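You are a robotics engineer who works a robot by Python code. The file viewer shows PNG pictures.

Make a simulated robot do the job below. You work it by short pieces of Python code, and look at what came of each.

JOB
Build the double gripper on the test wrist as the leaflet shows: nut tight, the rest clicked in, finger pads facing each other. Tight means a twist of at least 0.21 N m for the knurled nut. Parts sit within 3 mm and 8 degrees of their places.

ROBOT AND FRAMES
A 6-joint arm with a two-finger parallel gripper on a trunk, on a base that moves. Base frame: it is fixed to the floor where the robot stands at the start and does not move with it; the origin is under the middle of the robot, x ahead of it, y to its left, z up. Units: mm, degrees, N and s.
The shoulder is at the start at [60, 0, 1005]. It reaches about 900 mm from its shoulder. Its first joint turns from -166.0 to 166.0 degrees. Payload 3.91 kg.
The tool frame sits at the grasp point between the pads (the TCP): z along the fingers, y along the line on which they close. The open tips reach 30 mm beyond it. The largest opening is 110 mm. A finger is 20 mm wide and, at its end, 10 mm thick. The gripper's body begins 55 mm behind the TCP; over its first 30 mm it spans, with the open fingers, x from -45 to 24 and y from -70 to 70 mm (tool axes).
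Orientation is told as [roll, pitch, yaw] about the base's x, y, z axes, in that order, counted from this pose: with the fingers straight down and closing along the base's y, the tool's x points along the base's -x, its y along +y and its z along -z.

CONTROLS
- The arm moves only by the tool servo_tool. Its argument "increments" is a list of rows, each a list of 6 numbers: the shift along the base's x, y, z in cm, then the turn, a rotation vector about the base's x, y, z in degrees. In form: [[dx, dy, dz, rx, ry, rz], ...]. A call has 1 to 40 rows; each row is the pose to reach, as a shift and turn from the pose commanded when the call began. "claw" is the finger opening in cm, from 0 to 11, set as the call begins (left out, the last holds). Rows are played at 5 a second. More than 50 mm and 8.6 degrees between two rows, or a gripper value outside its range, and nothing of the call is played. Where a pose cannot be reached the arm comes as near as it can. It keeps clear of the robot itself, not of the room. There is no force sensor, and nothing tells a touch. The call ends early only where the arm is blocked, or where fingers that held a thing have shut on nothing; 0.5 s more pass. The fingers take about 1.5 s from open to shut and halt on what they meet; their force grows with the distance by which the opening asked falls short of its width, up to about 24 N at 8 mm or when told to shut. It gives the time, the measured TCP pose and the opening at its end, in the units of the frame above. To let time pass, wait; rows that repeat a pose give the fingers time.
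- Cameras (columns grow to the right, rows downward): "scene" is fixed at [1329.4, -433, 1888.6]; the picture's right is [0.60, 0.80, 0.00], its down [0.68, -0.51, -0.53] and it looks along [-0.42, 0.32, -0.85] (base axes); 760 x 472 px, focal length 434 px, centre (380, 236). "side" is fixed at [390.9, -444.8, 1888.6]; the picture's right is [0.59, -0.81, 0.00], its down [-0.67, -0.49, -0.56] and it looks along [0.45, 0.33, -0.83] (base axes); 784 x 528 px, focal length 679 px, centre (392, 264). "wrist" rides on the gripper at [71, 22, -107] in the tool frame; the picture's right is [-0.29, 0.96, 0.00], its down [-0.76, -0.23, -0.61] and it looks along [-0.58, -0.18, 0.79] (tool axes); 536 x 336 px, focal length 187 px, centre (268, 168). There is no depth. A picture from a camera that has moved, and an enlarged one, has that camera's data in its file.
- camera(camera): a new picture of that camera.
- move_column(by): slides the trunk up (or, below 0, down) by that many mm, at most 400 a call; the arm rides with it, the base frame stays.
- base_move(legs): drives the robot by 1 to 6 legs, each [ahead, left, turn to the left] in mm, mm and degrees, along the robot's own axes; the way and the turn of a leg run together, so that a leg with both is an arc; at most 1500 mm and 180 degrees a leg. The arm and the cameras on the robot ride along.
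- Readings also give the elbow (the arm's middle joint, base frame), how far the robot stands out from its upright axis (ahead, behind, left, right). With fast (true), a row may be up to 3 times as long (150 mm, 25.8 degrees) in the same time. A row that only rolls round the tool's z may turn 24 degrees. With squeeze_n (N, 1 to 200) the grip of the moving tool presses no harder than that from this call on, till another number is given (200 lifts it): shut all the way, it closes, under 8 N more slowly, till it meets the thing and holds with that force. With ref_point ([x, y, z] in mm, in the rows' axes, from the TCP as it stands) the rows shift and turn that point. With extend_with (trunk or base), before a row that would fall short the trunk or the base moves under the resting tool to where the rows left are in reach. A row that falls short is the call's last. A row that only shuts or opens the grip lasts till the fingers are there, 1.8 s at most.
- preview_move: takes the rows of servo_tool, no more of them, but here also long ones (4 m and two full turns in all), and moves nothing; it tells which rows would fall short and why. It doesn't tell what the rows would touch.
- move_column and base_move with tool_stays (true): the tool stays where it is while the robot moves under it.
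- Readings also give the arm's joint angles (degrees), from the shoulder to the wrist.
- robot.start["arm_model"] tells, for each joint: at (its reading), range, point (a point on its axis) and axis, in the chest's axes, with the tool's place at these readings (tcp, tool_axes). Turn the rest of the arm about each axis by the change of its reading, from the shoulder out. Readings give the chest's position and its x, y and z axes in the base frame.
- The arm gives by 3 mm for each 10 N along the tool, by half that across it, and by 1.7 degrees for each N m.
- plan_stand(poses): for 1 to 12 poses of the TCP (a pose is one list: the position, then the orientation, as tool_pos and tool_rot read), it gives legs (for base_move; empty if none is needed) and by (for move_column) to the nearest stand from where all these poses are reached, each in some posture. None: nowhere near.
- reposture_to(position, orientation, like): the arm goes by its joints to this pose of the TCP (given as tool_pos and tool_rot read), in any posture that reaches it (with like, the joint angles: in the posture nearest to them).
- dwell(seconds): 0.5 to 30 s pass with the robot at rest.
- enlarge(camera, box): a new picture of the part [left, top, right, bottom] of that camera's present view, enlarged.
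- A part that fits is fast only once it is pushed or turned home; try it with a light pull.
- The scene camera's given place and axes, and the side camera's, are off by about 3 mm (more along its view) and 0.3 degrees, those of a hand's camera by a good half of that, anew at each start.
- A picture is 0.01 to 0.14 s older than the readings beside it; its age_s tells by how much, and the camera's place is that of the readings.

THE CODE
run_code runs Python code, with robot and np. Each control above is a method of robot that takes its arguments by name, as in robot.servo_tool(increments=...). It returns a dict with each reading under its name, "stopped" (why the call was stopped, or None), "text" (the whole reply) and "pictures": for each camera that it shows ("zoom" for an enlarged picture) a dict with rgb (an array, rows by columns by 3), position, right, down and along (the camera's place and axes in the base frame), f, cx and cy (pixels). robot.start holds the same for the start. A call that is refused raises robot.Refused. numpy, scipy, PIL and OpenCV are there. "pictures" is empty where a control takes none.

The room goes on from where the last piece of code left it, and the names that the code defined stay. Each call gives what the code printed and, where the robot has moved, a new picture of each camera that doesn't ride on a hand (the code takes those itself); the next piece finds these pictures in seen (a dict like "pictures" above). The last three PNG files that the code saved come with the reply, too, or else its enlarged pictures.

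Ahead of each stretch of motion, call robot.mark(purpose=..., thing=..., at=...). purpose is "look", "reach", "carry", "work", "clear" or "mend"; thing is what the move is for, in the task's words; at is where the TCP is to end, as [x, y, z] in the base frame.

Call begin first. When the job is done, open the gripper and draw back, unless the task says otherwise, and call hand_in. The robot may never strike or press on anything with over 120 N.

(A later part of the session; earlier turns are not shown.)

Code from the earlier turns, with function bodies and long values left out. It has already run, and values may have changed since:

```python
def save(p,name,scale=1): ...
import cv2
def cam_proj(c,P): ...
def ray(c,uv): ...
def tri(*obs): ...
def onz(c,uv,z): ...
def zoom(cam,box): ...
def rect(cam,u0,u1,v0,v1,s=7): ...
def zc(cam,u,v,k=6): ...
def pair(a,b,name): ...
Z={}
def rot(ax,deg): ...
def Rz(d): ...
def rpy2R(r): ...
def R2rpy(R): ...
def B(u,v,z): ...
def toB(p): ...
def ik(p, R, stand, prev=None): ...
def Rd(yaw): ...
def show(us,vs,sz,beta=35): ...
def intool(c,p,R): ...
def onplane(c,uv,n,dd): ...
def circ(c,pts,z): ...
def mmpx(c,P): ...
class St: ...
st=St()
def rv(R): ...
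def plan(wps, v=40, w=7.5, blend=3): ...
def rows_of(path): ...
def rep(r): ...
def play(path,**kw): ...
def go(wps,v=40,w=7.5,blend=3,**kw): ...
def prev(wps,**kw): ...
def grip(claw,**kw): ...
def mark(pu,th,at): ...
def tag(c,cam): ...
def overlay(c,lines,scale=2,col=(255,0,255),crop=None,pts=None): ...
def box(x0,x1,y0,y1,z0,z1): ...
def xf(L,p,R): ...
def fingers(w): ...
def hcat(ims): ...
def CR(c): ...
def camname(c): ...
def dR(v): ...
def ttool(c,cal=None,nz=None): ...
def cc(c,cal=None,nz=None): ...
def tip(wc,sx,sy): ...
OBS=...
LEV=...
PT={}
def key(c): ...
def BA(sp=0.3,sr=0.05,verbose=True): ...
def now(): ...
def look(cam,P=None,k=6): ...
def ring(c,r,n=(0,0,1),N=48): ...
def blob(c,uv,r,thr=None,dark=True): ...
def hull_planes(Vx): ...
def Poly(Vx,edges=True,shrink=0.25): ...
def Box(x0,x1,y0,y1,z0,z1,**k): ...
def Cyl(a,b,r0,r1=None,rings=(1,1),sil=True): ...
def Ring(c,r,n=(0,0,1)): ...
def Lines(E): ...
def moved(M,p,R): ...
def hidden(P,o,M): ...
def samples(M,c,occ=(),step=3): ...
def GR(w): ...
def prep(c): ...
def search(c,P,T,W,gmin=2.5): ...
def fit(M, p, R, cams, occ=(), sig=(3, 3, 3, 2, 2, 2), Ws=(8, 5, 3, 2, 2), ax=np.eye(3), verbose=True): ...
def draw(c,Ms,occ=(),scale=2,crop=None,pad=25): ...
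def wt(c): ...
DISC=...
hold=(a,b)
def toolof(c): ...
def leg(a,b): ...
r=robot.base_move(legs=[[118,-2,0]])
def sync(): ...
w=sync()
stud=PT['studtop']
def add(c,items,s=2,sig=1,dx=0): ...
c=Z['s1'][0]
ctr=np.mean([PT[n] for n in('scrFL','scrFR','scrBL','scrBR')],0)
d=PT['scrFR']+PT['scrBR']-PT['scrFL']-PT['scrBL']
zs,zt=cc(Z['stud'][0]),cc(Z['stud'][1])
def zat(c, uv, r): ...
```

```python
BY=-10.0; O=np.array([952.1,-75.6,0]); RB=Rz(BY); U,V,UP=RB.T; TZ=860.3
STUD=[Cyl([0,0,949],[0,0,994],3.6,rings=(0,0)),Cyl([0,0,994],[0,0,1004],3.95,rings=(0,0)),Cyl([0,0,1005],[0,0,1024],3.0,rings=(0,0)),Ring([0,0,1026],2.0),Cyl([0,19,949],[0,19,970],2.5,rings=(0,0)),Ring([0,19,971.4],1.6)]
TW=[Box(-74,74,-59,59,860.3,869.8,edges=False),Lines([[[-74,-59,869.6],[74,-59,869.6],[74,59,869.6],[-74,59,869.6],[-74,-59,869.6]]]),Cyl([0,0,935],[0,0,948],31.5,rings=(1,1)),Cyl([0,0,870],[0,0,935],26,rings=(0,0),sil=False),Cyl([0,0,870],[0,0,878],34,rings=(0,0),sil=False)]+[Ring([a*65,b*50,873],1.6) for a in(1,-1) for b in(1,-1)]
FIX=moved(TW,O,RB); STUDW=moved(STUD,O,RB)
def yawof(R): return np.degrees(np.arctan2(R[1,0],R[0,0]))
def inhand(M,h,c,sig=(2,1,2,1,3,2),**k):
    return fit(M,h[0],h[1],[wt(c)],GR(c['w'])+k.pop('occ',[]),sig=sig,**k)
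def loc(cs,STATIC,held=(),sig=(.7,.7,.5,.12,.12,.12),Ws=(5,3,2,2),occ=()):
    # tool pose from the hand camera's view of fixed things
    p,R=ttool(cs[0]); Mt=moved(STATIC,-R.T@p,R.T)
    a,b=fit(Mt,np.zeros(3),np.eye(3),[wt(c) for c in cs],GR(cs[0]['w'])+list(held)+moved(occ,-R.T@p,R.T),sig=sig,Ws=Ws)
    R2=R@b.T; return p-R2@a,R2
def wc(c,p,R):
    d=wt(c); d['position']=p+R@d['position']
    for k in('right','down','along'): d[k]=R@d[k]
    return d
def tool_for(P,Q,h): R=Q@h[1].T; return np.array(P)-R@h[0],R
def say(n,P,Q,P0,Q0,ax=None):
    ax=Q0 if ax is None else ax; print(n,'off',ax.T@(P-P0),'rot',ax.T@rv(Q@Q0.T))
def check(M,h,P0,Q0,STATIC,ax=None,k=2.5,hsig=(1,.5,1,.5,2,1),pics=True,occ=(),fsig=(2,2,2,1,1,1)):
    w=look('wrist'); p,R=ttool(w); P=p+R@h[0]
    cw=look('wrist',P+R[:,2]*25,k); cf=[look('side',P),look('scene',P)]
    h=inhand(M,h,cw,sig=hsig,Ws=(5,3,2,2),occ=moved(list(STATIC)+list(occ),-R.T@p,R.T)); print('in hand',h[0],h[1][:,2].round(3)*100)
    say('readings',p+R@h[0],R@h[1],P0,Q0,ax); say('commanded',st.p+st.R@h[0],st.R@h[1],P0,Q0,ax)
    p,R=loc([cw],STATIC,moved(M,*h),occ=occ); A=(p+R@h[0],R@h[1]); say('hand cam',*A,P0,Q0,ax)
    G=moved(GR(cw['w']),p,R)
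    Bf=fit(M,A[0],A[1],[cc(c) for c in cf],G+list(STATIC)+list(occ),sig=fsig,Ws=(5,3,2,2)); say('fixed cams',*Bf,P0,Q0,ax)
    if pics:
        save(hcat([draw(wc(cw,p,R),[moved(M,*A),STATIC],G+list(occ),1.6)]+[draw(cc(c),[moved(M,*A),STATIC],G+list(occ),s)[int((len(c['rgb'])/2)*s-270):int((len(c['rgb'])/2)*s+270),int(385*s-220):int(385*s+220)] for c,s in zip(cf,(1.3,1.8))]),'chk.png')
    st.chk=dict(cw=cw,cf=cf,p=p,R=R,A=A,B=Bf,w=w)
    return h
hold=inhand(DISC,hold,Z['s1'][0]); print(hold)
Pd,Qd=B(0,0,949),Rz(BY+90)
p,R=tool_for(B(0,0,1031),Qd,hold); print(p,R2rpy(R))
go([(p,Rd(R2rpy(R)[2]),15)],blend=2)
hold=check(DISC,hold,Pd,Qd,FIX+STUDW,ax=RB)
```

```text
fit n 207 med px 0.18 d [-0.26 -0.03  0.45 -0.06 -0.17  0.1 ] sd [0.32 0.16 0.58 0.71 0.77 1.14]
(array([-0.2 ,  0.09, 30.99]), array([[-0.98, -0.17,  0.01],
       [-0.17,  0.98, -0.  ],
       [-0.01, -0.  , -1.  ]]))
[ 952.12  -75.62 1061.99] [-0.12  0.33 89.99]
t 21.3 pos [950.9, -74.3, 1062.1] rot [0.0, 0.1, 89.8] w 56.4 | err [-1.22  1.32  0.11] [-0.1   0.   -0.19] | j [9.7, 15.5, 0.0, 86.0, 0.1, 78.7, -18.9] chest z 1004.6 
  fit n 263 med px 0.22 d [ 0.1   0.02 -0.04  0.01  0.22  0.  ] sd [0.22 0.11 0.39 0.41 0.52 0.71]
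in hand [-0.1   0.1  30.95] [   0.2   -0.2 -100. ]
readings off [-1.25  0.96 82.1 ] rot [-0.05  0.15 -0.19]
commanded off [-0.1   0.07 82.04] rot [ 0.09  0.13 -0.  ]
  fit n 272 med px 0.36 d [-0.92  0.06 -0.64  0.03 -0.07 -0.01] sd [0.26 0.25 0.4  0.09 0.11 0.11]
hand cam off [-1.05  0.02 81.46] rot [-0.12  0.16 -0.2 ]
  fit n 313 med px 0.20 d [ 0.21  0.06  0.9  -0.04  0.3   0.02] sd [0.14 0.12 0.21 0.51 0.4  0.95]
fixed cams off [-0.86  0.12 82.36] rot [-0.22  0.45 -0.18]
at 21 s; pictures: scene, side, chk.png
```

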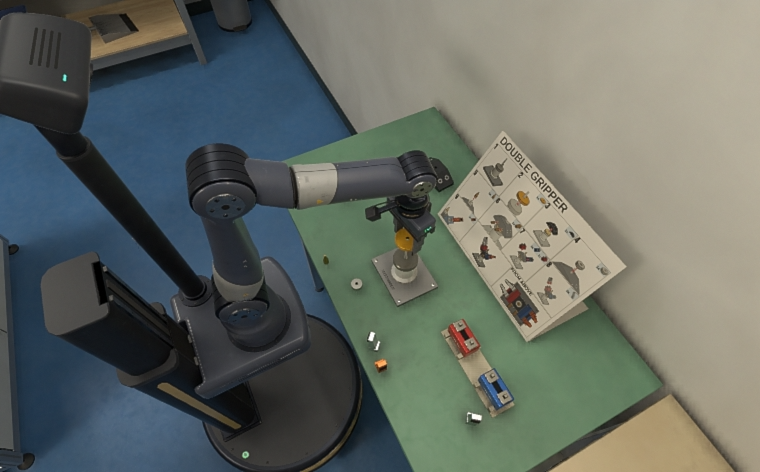

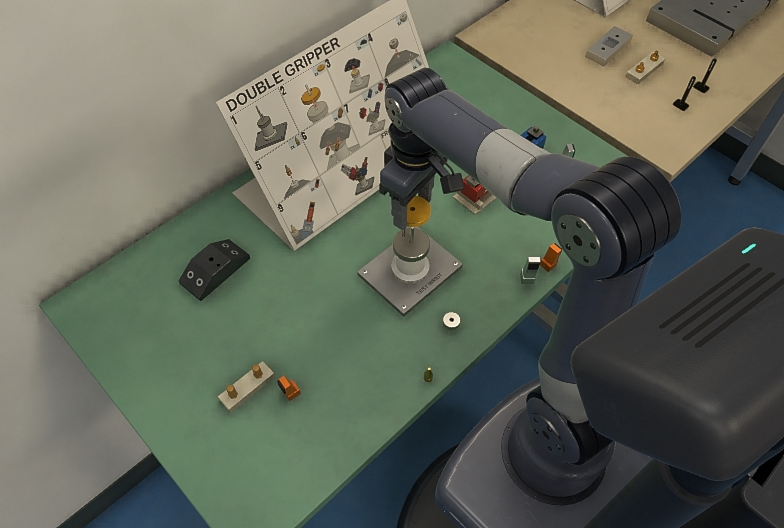

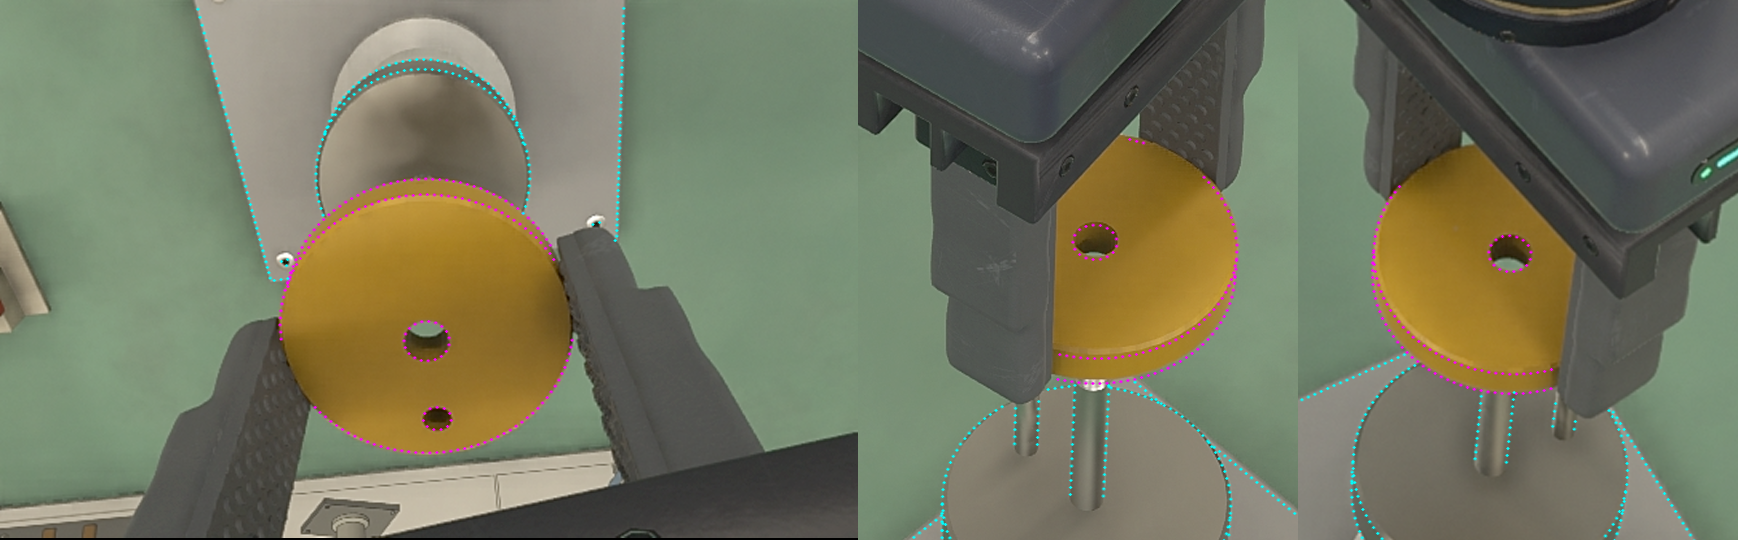

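```python
p0=st.p+U*0.95-V*0.1
go([(p0-UP*2,None,4),(p0-UP*24,None,8)],blend=1)
hold=check(DISC,hold,Pd,Qd,FIX+STUDW,ax=RB)
```

```text
t 22.6 pos [952.0, -76.0, 1038.8] rot [0.0, 0.2, 89.8] w 56.4 | err [-1.04 -0.12  0.81] [-0.2   0.   -0.19] | j [9.9, 16.7, 0.0, 88.7, 0.1, 74.7, -19.1] chest z 1004.6 
  fit n 260 med px 0.20 d [ 0.08  0.03 -0.14 -0.04  0.14  0.02] sd [0.22 0.11 0.39 0.4  0.52 0.71]
in hand [-0.03  0.14 30.81] [  -0.    -0.3 -100. ]
readings off [ 0.16  0.08 58.53] rot [-0.26  0.1  -0.16]
commanded off [ 0.83 -0.11 58.18] rot [-0.05  0.15 -0.03]
  fit n 313 med px 0.33 d [-0.42  0.3  -0.59  0.04 -0.04 -0.01] sd [0.21 0.18 0.36 0.08 0.1  0.11]
hand cam off [ 0.51 -0.31 57.94] rot [-0.3   0.14 -0.17]
  fit n 290 med px 0.20 d [0.18 0.06 0.79 0.15 0.19 0.01] sd [0.15 0.13 0.24 0.57 0.44 0.95]
fixed cams off [ 0.68 -0.22 58.73] rot [-0.19  0.35 -0.16]
at 23 s; pictures: scene, side, chk.png
```

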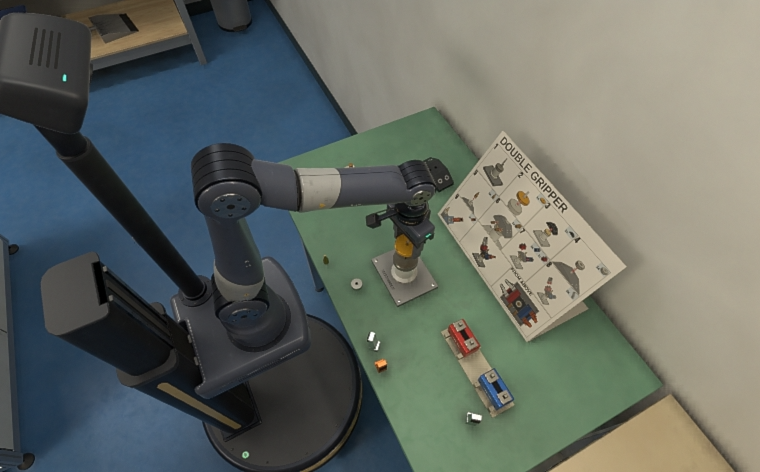

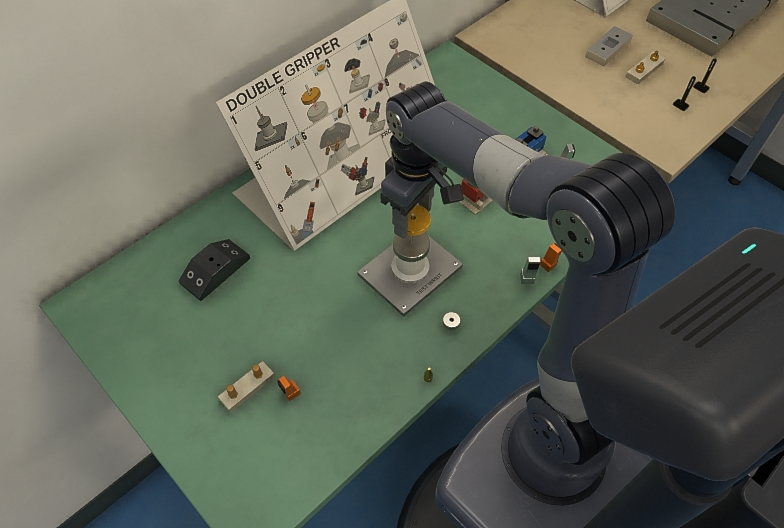

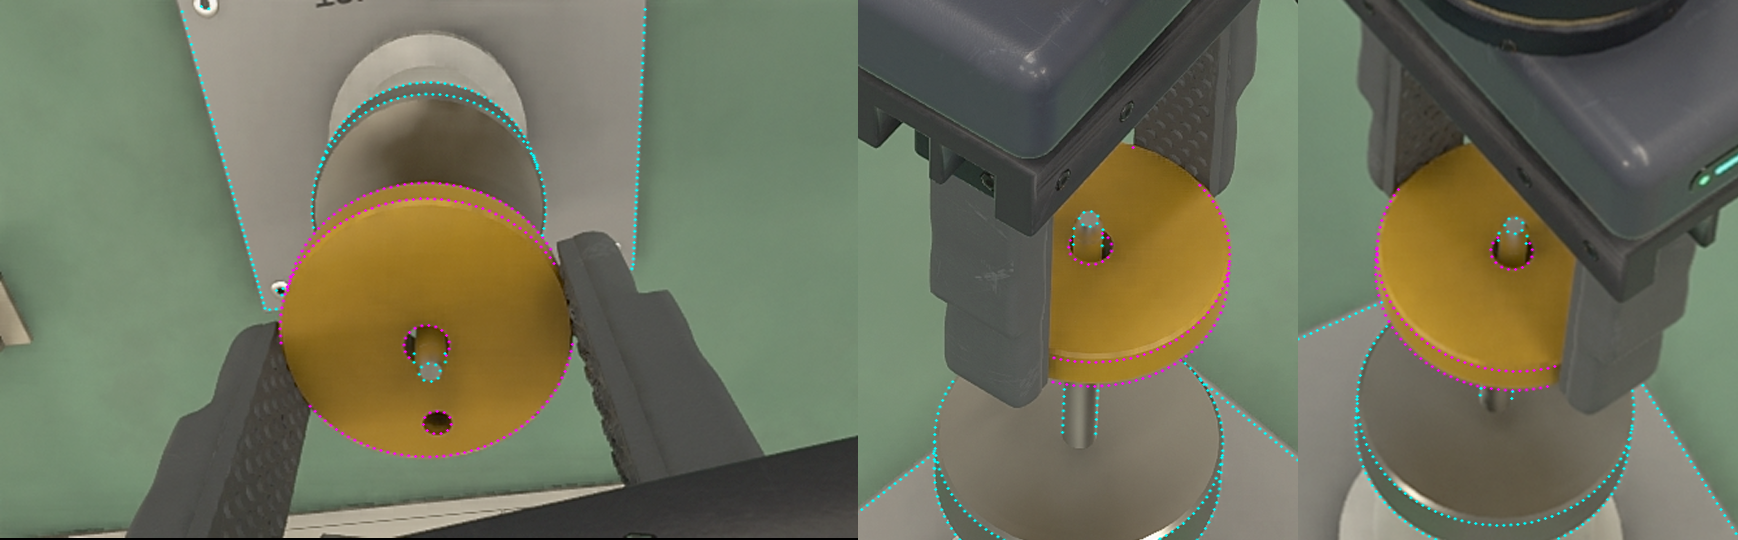

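```python
p0=st.p-U*0.55+V*0.2
go([(p0-UP*6,None,4),(p0-UP*32,None,10),(p0-UP*42,None,4)],blend=1)
hold=check(DISC,hold,Pd,Qd,FIX+STUDW,ax=RB)
```

```text
t 24.4 pos [952.4, -75.4, 996.1] rot [0.0, 0.2, 89.8] w 56.4 | err [-0.13  0.19  0.11] [-0.2   0.   -0.19] | j [9.9, 19.4, 0.0, 93.0, 0.1, 67.8, -19.1] chest z 1004.6 
  fit n 235 med px 0.14 d [ 0.14  0.04 -0.17 -0.03  0.21  0.02] sd [0.21 0.11 0.39 0.4  0.53 0.95]
in hand [ 0.11  0.18 30.63] [  -0.4   -0.3 -100. ]
readings off [ 0.8  -0.07 16.76] rot [-0.5   0.14 -0.23]
commanded off [ 0.27 -0.06 16.35] rot [-0.26  0.14 -0.05]
  fit n 359 med px 0.39 d [-0.11 -0.45 -0.8   0.06 -0.01 -0.02] sd [0.15 0.09 0.33 0.06 0.11 0.11]
hand cam off [ 0.34 -0.27 15.97] rot [-0.52  0.19 -0.25]
  fit n 284 med px 0.20 d [ 0.1  -0.04  0.84 -0.1   0.23  0.03] sd [0.16 0.14 0.26 0.61 0.47 0.95]
fixed cams off [ 0.44 -0.29 16.8 ] rot [-0.66  0.41 -0.22]
at 24 s; pictures: scene, side, chk.png
```

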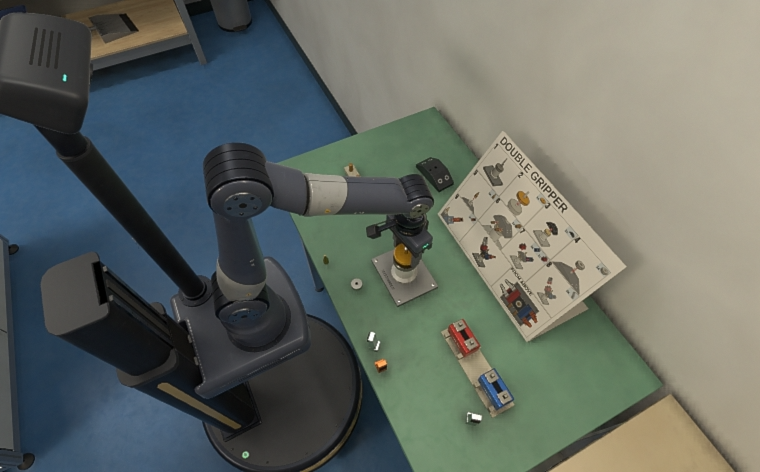

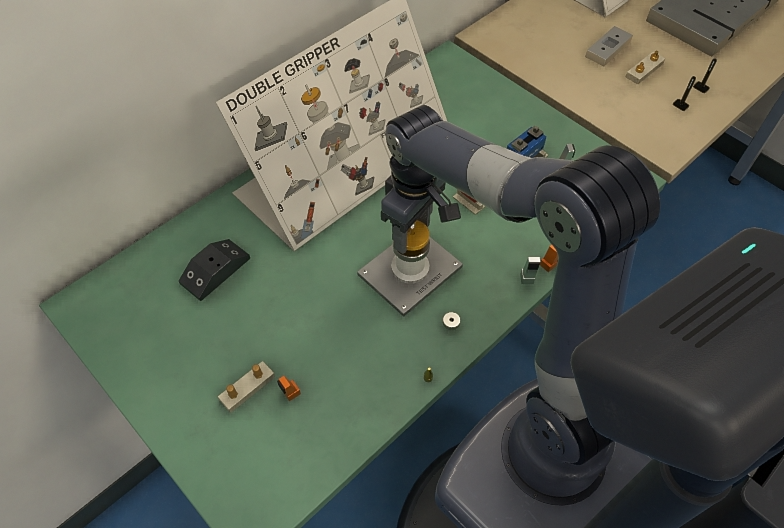

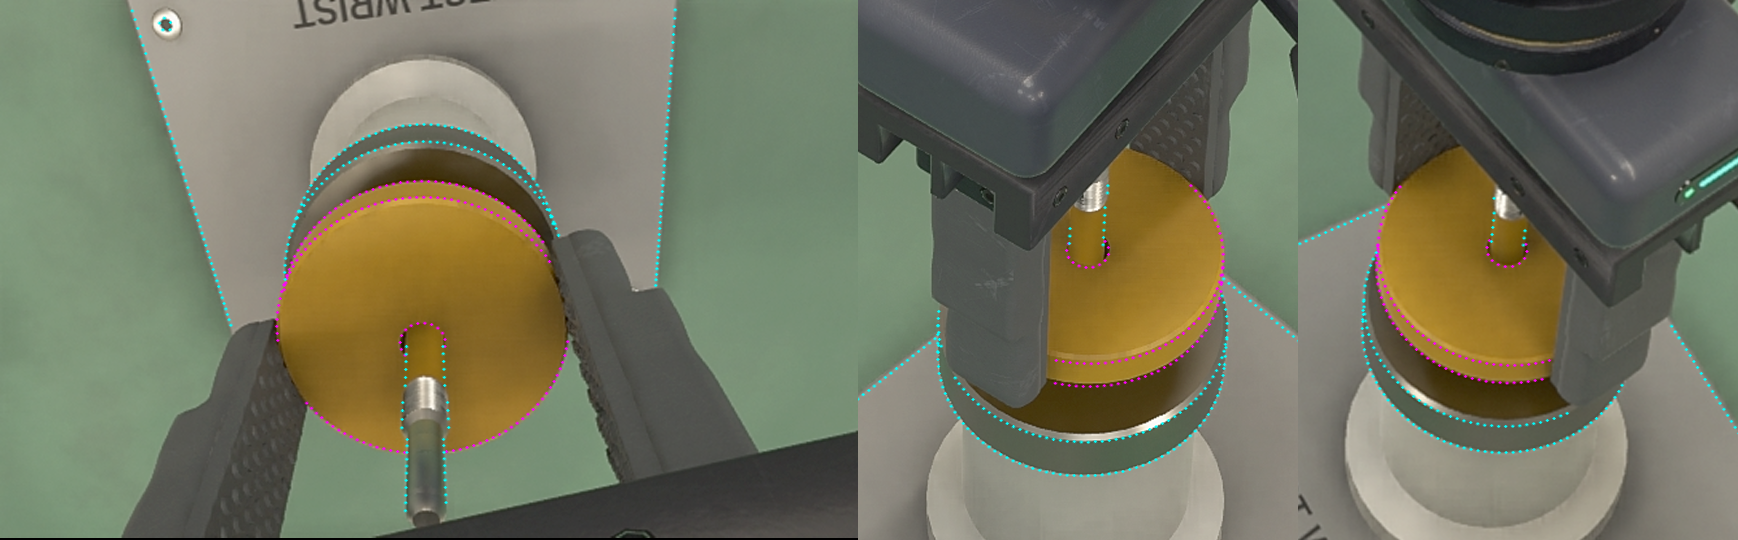

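```python
mark('work','yellow disc',st.p-UP*17)
go([(st.p-UP*14-U*0.3+V*0.2,None,7),(st.p-UP*20.5-U*0.3+V*0.2,None,3)],blend=1)
hold=check(DISC,hold,Pd,Qd,FIX+STUDW,ax=RB)
```

```text
t 25.9 pos [951.5, -75.8, 980.7] rot [-0.1, -0.1, 89.8] w 56.4 | err [-0.77 -0.46  5.21] [ 0.1  -0.1  -0.19] | j [9.7, 20.6, 0.0, 94.6, -0.1, 64.8, -18.8] chest z 1002.9 
  fit n 233 med px 0.17 d [ 0.02 -0.04 -0.09 -0.02  0.08 -0.08] sd [0.22 0.11 0.4  0.41 0.54 0.86]
in hand [ 0.13  0.14 30.55] [  -0.5   -0.4 -100. ]
readings off [-0.11 -0.05  1.31] rot [-0.27  0.01 -0.18]
commanded off [ 0.01  0.13 -4.06] rot [-0.35  0.15  0.02]
  fit n 364 med px 0.52 d [-0.37 -0.33 -0.94  0.03 -0.02 -0.01] sd [0.13 0.1  0.34 0.07 0.11 0.11]
hand cam off [-0.39 -0.49  0.37] rot [-0.3   0.04 -0.2 ]
  fit n 277 med px 0.12 d [ 0.09 -0.06  0.6  -0.11  0.14 -0.  ] sd [0.16 0.14 0.26 0.6  0.48 0.95]
fixed cams off [-0.29 -0.53  0.97] rot [-0.43  0.15 -0.2 ]
at 26 s; pictures: scene, side, chk.png
```

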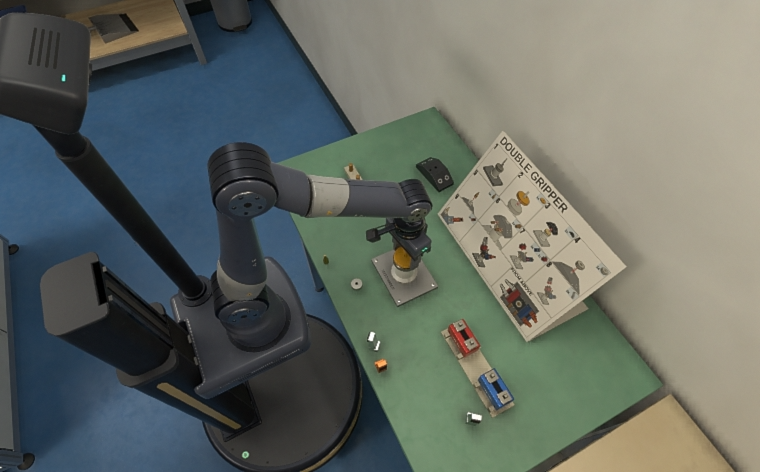

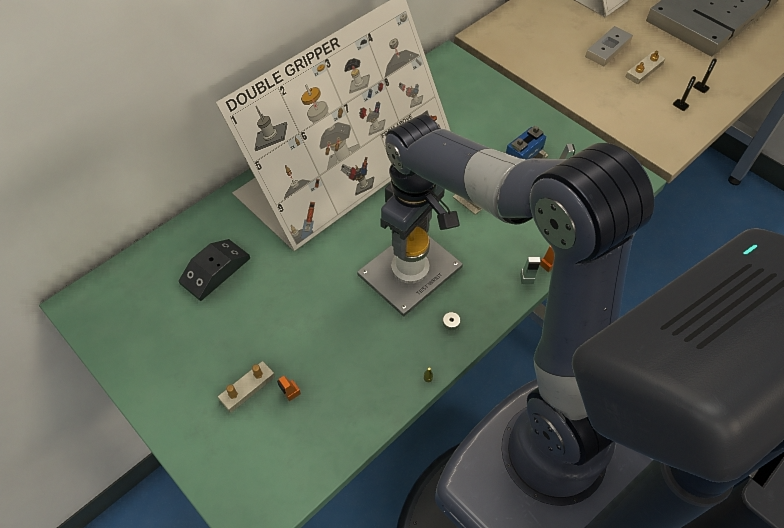

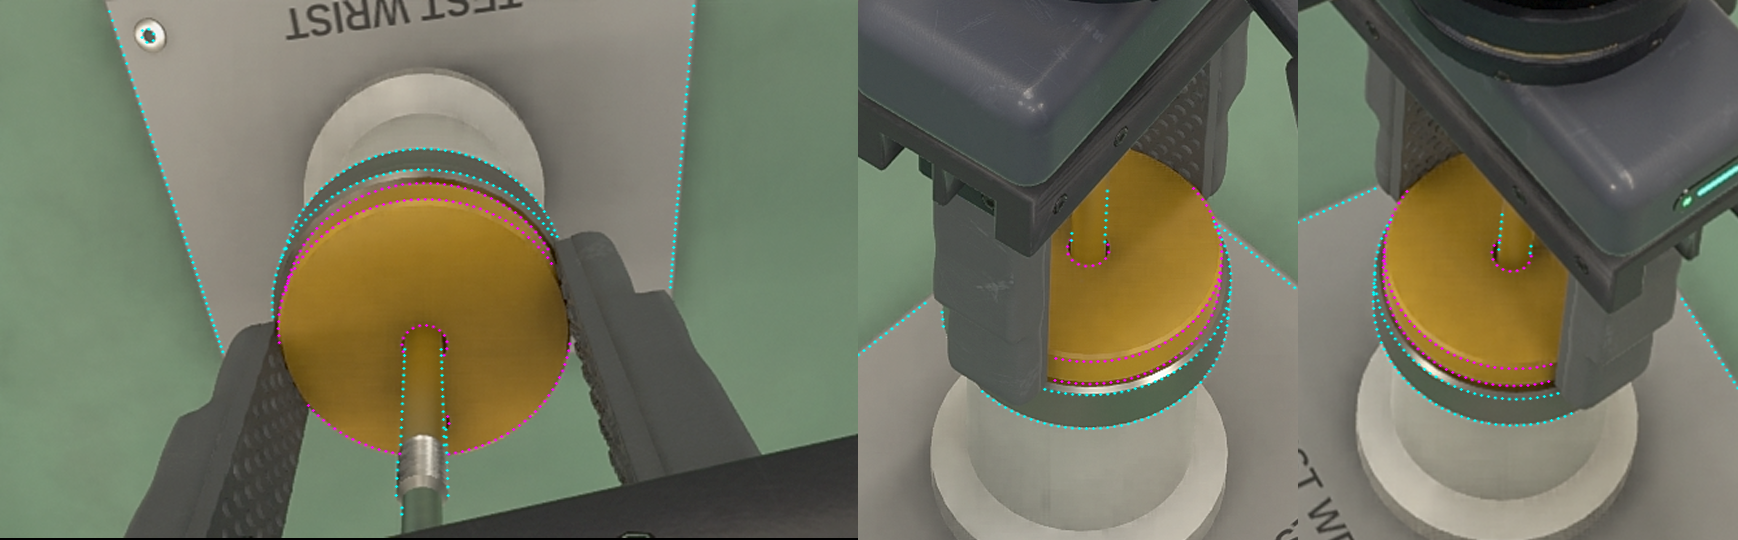

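```python
go([(st.p+UP*6.6,None,3)],blend=1)
hold=check(DISC,hold,Pd,Qd,FIX+STUDW,ax=RB,pics=False)
```

```text
t 27.0 pos [951.8, -75.9, 982.5] rot [0.2, 0.1, 89.7] w 56.4 | err [-0.47 -0.56  0.41] [-0.1   0.2  -0.29] | j [9.8, 20.5, 0.0, 94.2, 0.1, 65.4, -19.0] chest z 1004.9 
  fit n 232 med px 0.16 d [ 0.    0.01 -0.01 -0.02  0.01 -0.09] sd [0.22 0.11 0.39 0.4  0.53 0.87]
in hand [ 0.14  0.14 30.54] [  -0.6   -0.4 -100. ]
readings off [-0.12 -0.07  3.17] rot [-0.5   0.26 -0.11]
commanded off [0.01 0.12 2.55] rot [-0.36  0.17  0.11]
  fit n 366 med px 0.40 d [-0.08 -0.21 -0.82  0.04 -0.01 -0.01] sd [0.14 0.09 0.37 0.08 0.11 0.11]
hand cam off [-0.33 -0.19  2.35] rot [-0.51  0.3  -0.12]
  fit n 282 med px 0.20 d [ 0.07  0.3   0.16 -0.07  0.2   0.01] sd [0.16 0.14 0.26 0.61 0.47 0.95]
fixed cams off [-0.31  0.11  2.51] rot [-0.61  0.48 -0.11]
at 27 s; pictures: scene, side, 116_zoom.png, 117_zoom.png, 118_zoom.png
```

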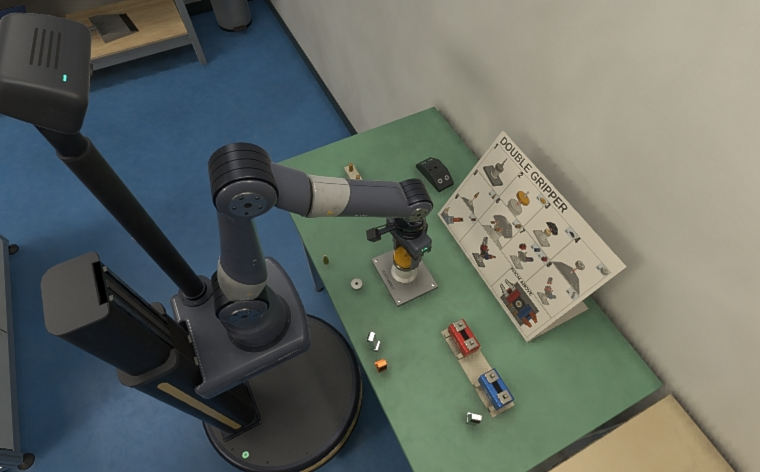

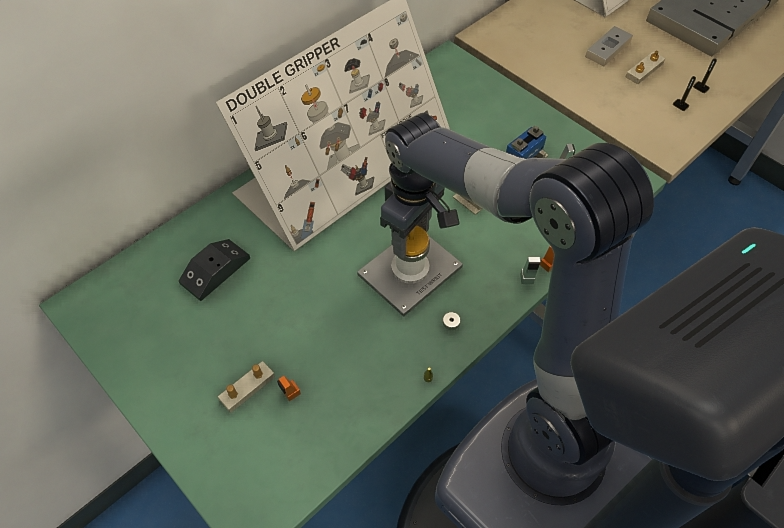

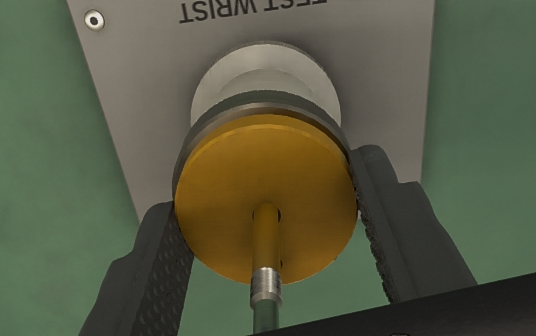

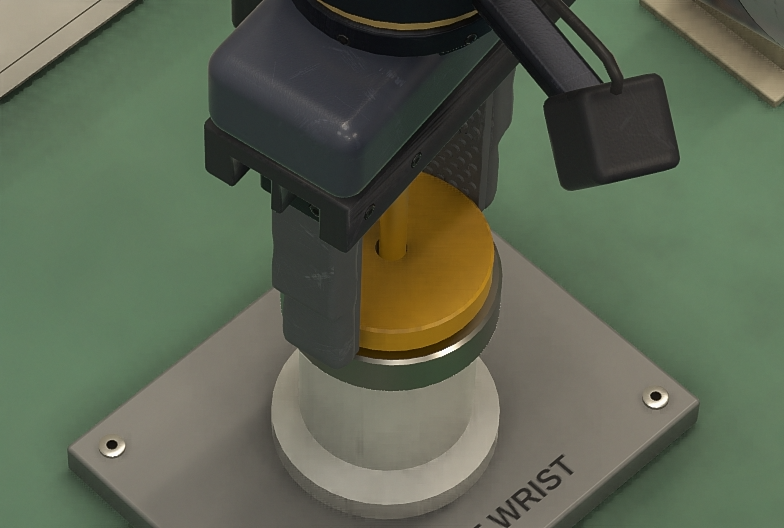

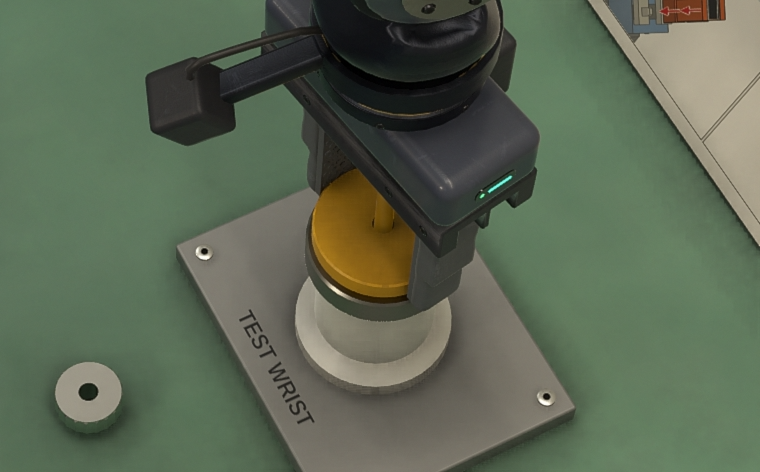

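```python
pb=st.p-UP*1.9   # tool with the disc seated
mark('work','yellow disc',pb)
go([(pb+UP*8,None,4),(pb+UP*1,None,4),(pb-UP*10,None,3)],blend=1)
hold=check(DISC,hold,Pd,Qd,FIX+STUDW,ax=RB,pics=False); ca=st.chk
go([(pb+UP*1.3,None,4)],blend=1)
hold=check(DISC,hold,Pd,Qd,FIX+STUDW,ax=RB,pics=False); cb=st.chk
def cut(c,P,hw=70,hh=50,s=4):
    u,v=cam_proj(c,P)[0]; M=np.array([[s,0,hw*s-s*u],[0,s,hh*s-s*v]],float)
    return (255*(cv2.warpAffine(c['rgb'],M,(int(2*hw*s),int(2*hh*s)),flags=cv2.INTER_CUBIC)/255.)**.75).astype(np.uint8)
save(hcat([cut(cc(x['cf'][0]),B(-10,-25,952),100,60) for x in(ca,cb)]),'a.png')
```

```text
t 28.9 pos [951.1, -75.1, 979.7] rot [0.0, -0.1, 89.8] w 56.3 | err [-1.17  0.24  9.51] [ 0.1  -0.   -0.19] | j [9.8, 20.8, 0.0, 94.6, 0.0, 64.5, -18.9] chest z 1004.0 
  fit n 231 med px 0.19 d [ 0.02 -0.02 -0.4   0.07 -0.01  0.14] sd [0.22 0.11 0.4  0.41 0.54 0.91]
in hand [ 0.15  0.12 30.14] [  -0.5   -0.3 -100. ]
readings off [-1.03  0.38  1.08] rot [-0.17  0.09 -0.19]
commanded off [ 0.03  0.11 -8.95] rot [-0.33  0.1  -0.03]
  fit n 364 med px 0.49 d [-0.74  0.68 -0.96  0.02 -0.02 -0.01] sd [0.13 0.1  0.33 0.07 0.11 0.11]
hand cam off [-0.24 -0.24  0.12] rot [-0.2   0.11 -0.2 ]
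  fit n 276 med px 0.14 d [ 0.07 -0.16  0.87 -0.17  0.06 -0.01] sd [0.16 0.14 0.26 0.61 0.49 0.95]
fixed cams off [-0.14 -0.39  0.99] rot [-0.37  0.14 -0.21]
t 29.9 pos [952.8, -75.1, 982.0] rot [0.1, 0.2, 89.7] w 56.0 | err [0.53 0.24 0.51] [-0.2   0.1  -0.29] | j [9.9, 20.6, 0.0, 94.3, 0.1, 65.3, -19.1] chest z 1004.3 
  fit n 235 med px 0.18 d [ 0.06 -0.02 -0.35  0.08  0.08  0.1 ] sd [0.22 0.11 0.4  0.4  0.53 0.9 ]
in hand [ 0.22  0.1  29.79] [  -0.7   -0.1 -100. ]
readings off [0.28 0.21 3.45] rot [-0.62  0.04 -0.37]
commanded off [0.06 0.05 2.7 ] rot [-0.39  0.01 -0.13]
  fit n 364 med px 0.43 d [-0.54 -0.05 -0.88  0.02 -0.   -0.01] sd [0.14 0.09 0.38 0.08 0.11 0.11]
hand cam off [ 0.31 -0.34  2.58] rot [-0.63  0.06 -0.38]
  fit n 281 med px 0.19 d [ 0.11  0.08 -0.17 -0.11  0.21  0.01] sd [0.17 0.14 0.27 0.61 0.49 0.95]
fixed cams off [ 0.4  -0.24  2.41] rot [-0.77  0.25 -0.37]
at 30 s; pictures: scene, side, a.png
```

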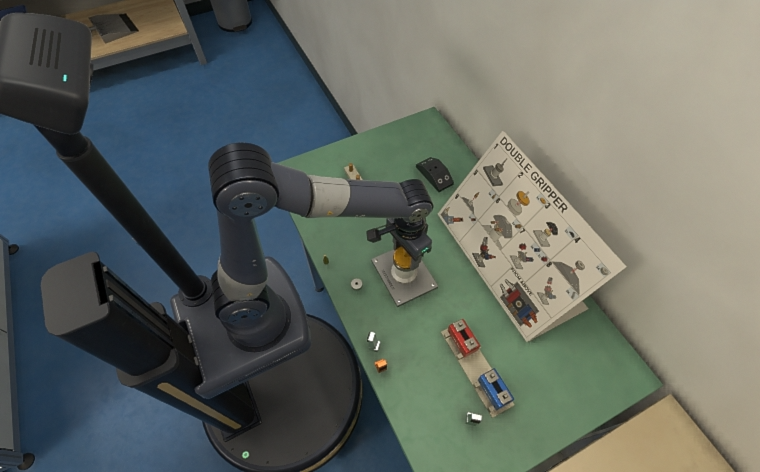

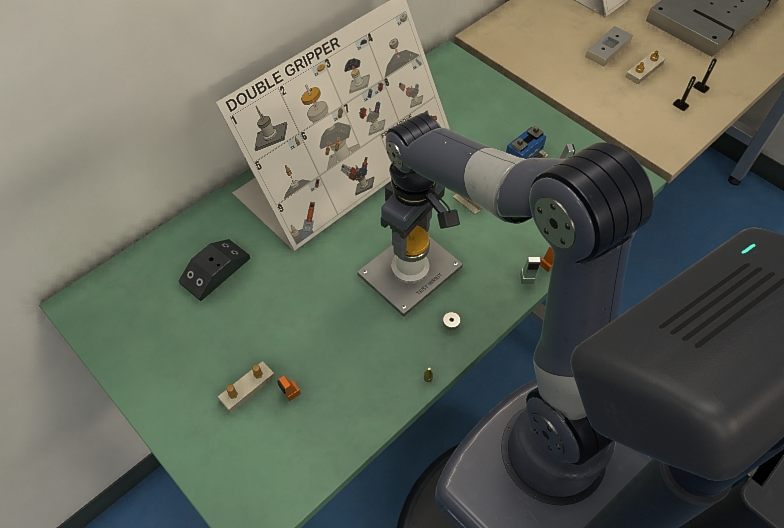

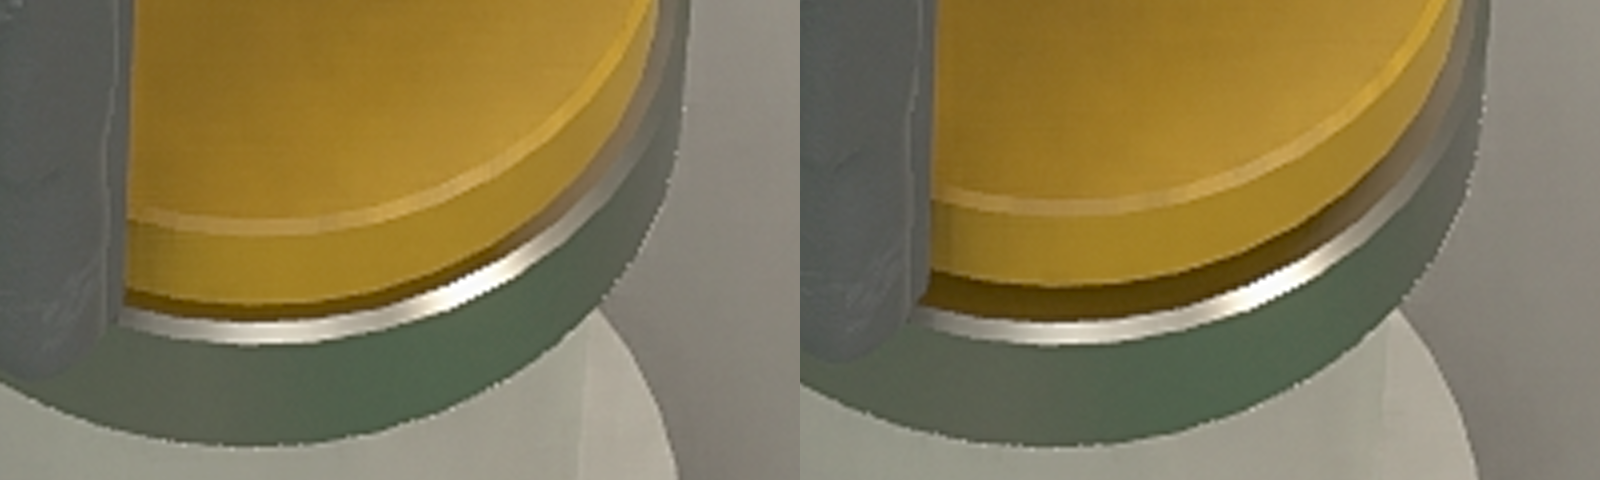

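```python
s35,c35=np.sin(np.radians(35)),np.cos(np.radians(35))
Qa=Rz(176.2); Pa=PT['aC']-[0,0,38]
for n in('aP','h1','h2','h3','h4','t1','t2','t3','t4','e1','e2','e3','e4','b2','b3'): print(n,Qa.T@(PT[n]-Pa))
HX=41.05; HZ=38-(HX-22)*s35/c35
ADP=[Poly([[sx*x,sy*27.5,z] for sx in(1,-1) for sy in(1,-1) for x,z in((59.7,0),(59.7,38-37.7*s35/c35),(22,38))]),Ring([0,0,38],4.5),Ring([0,19,38],3.1)]+[Ring([sx*HX,sy*12,HZ],r_,(sx*s35,0,c35)) for sx in(1,-1) for sy in(1,-1) for r_ in(3.5,6.4)]
Pa,Qa=fit(ADP,Pa,Qa,[cc(c) for c in Z['adapter']],sig=(1,1,.5,.1,.1,1),Ws=(3,2,2)); print(Pa,yawof(Qa))
go([(st.p-UP*2.2,None,3)],blend=1)
mark('clear','yellow disc',B(0,0,1075))
grip(8.0)
Rg=Rd(yawof(Qa))
wp=[(B(0,0,1085),None,30),(Pa+[0,0,130],Rg),(Pa+[0,0,85],Rg,20)]
prev(wp)
mark('reach','black adapter',Pa+[0,0,38])
go(wp)
w,p,R=now()
cw=look('wrist',Pa+[0,0,20],2); Z['a1']=[cw,w]
p,R=loc([cw],moved(ADP,Pa,Qa),sig=(1.5,1.5,.7,.15,.15,.4)); print('by adapter',p-st.p,rv(R@st.R.T))
save(draw(wc(cw,p,R),[moved(ADP,Pa,Qa)],moved(GR(80),p,R)),'a.png'); save(w,'b.png',2)
```

```text
aP [-0.01 18.98 38.01]
h1 [ 41.11 -11.98  24.87]
h2 [41.16 12.03 24.87]
h3 [-41.15 -12.01  24.86]
h4 [-41.21  11.89  24.87]
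t1 [ 22.   -27.38  37.97]
t2 [21.86 27.41 37.98]
t3 [-21.72  27.48  37.99]
t4 [-22.19 -27.36  37.99]
e1 [ 59.62 -27.18  11.52]
e2 [59.77 27.36 11.01]
e3 [-59.73  28.19  12.69]
e4 [-59.84 -27.12  11.26]
b2 [59.49 27.85  0.03]
b3 [-59.57  27.42   0.03]
  fit n 1512 med px 0.52 d [ 0.03 -0.16 -0.11  0.06 -0.01  0.02] sd [0.06 0.1  0.12 0.09 0.07 0.08]
[743.96 206.21 860.12] 176.2173825242575
t 30.5 pos [951.8, -73.1, 980.1] rot [0.1, 0.1, 89.7] w 56.0 | err [-0.47  2.24  0.81] [-0.1   0.1  -0.29] | j [9.8, 20.8, 0.0, 94.3, 0.1, 65.0, -19.0] chest z 1004.5 
t 31.3 pos [951.6, -73.8, 979.9] rot [0.1, 0.2, 89.7] w 80.3 | err [-0.67  1.54  0.61] [-0.2   0.1  -0.29] | j [9.8, 20.8, 0.0, 94.5, 0.1, 64.9, -19.0] chest z 1004.5 
21 every row is in reach
t 36.6 pos [742.4, 207.1, 946.9] rot [0.4, 0.3, 176.1] w 80.3 | err [-1.56  0.89  1.78] [-0.42 -0.27 -0.12] | j [-16.4, 66.0, 0.0, 23.5, -0.1, 90.8, -79.0] chest z 1004.4 
tool by cam [742.85 206.78 946.99] [  0.36   0.3  176.05] err [-1.12  0.57  1.87] [-0.38 -0.27 -0.17]
  fit n 507 med px 0.28 d [-0.69 -0.91 -0.95  0.01  0.02 -0.07] sd [0.19 0.19 0.28 0.14 0.13 0.15]
by adapter [-0.48 -0.39  0.93] [-0.38 -0.26 -0.24]
at 37 s; pictures: scene, side, a.png, b.png
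```

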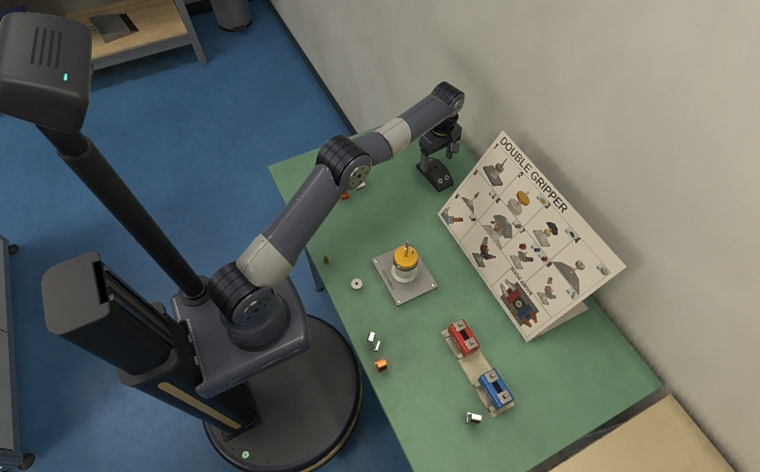

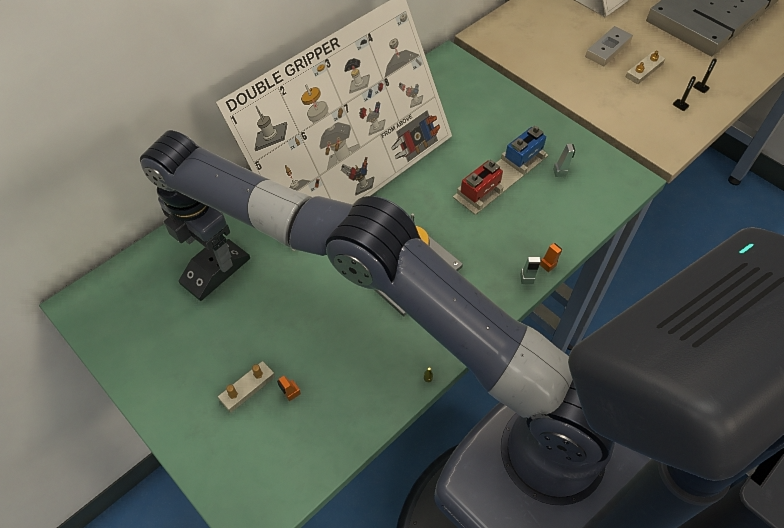

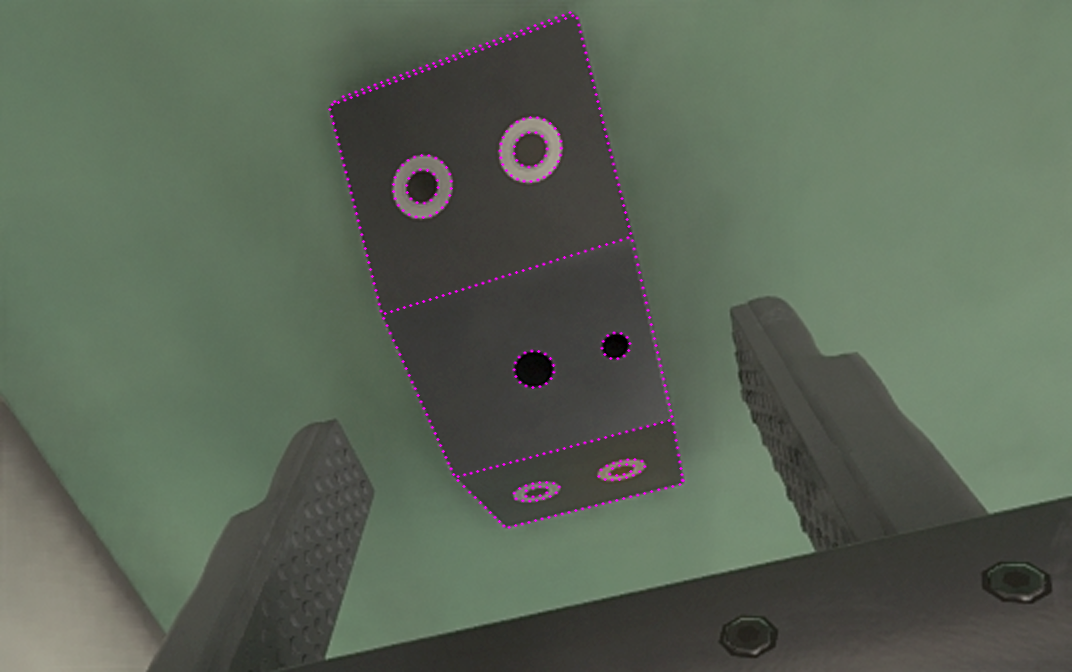

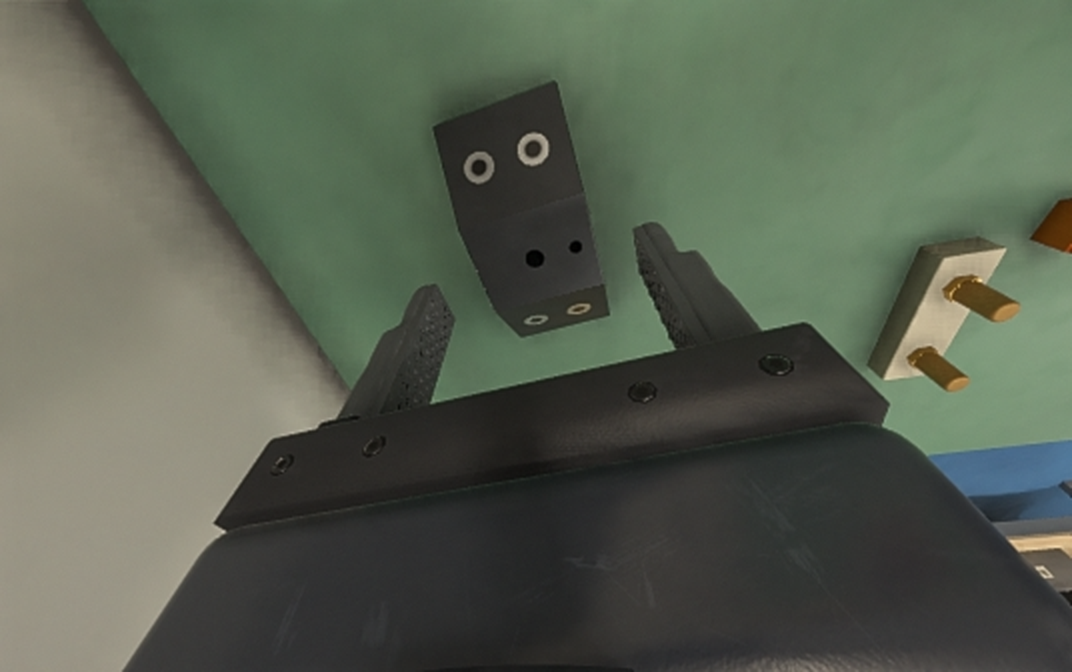

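```python
Z['a1s']=look('wrist',(PT['s1']+PT['s2'])/2-[0,0,15],4); Z['a1s']['pose']=(p,R)
go([(Pa+[0.4,0.3,36.5],dR([0.3,0.2,0.2])@st.R,18)],blend=2)
grip(0)
w,p,R=now()
cw=look('wrist',Pa+[0,0,20],1.6)
hold=inhand(ADP,(R.T@(Pa-p),R.T@Qa),cw,sig=(2,2,2,1,1,1)); print(hold)
save(draw(wt(cw),[moved(ADP,*hold)],GR(cw['w'])),'a.png'); save(Z['a1s'],'b.png',2)
```

```text
t 37.8 pos [744.3, 207.2, 897.8] rot [0.2, -0.3, 176.7] w 80.3 | err [-0.06  0.69  1.18] [-0.48  0.11  0.28] | j [-16.2, 67.4, 0.0, 29.1, 0.2, 83.5, -79.8] chest z 1004.4 
t 39.0 pos [743.8, 207.4, 898.2] rot [-0.1, -0.1, 176.5] w 56.0 | err [-0.56  0.89  1.58] [-0.19 -0.11  0.08] | j [-16.2, 67.3, 0.0, 29.2, 0.1, 83.3, -79.6] chest z 1004.4 
tool by cam [743.96 207.41 898.43] [ -0.13  -0.13 176.51] err [-0.41  0.9   1.81] [-0.16 -0.08  0.09]
  fit n 435 med px 0.22 d [ 0.11 -0.99 -1.21  0.05  0.17 -0.18] sd [0.14 0.35 0.32 0.56 0.31 0.25]
(array([ 0.28,  0.29, 37.09]), array([[-1.  , -0.  , -0.01],
       [-0.  ,  1.  , -0.  ],
       [ 0.01, -0.  , -1.  ]]))
at 39 s; pictures: scene, side, a.png, b.png
```

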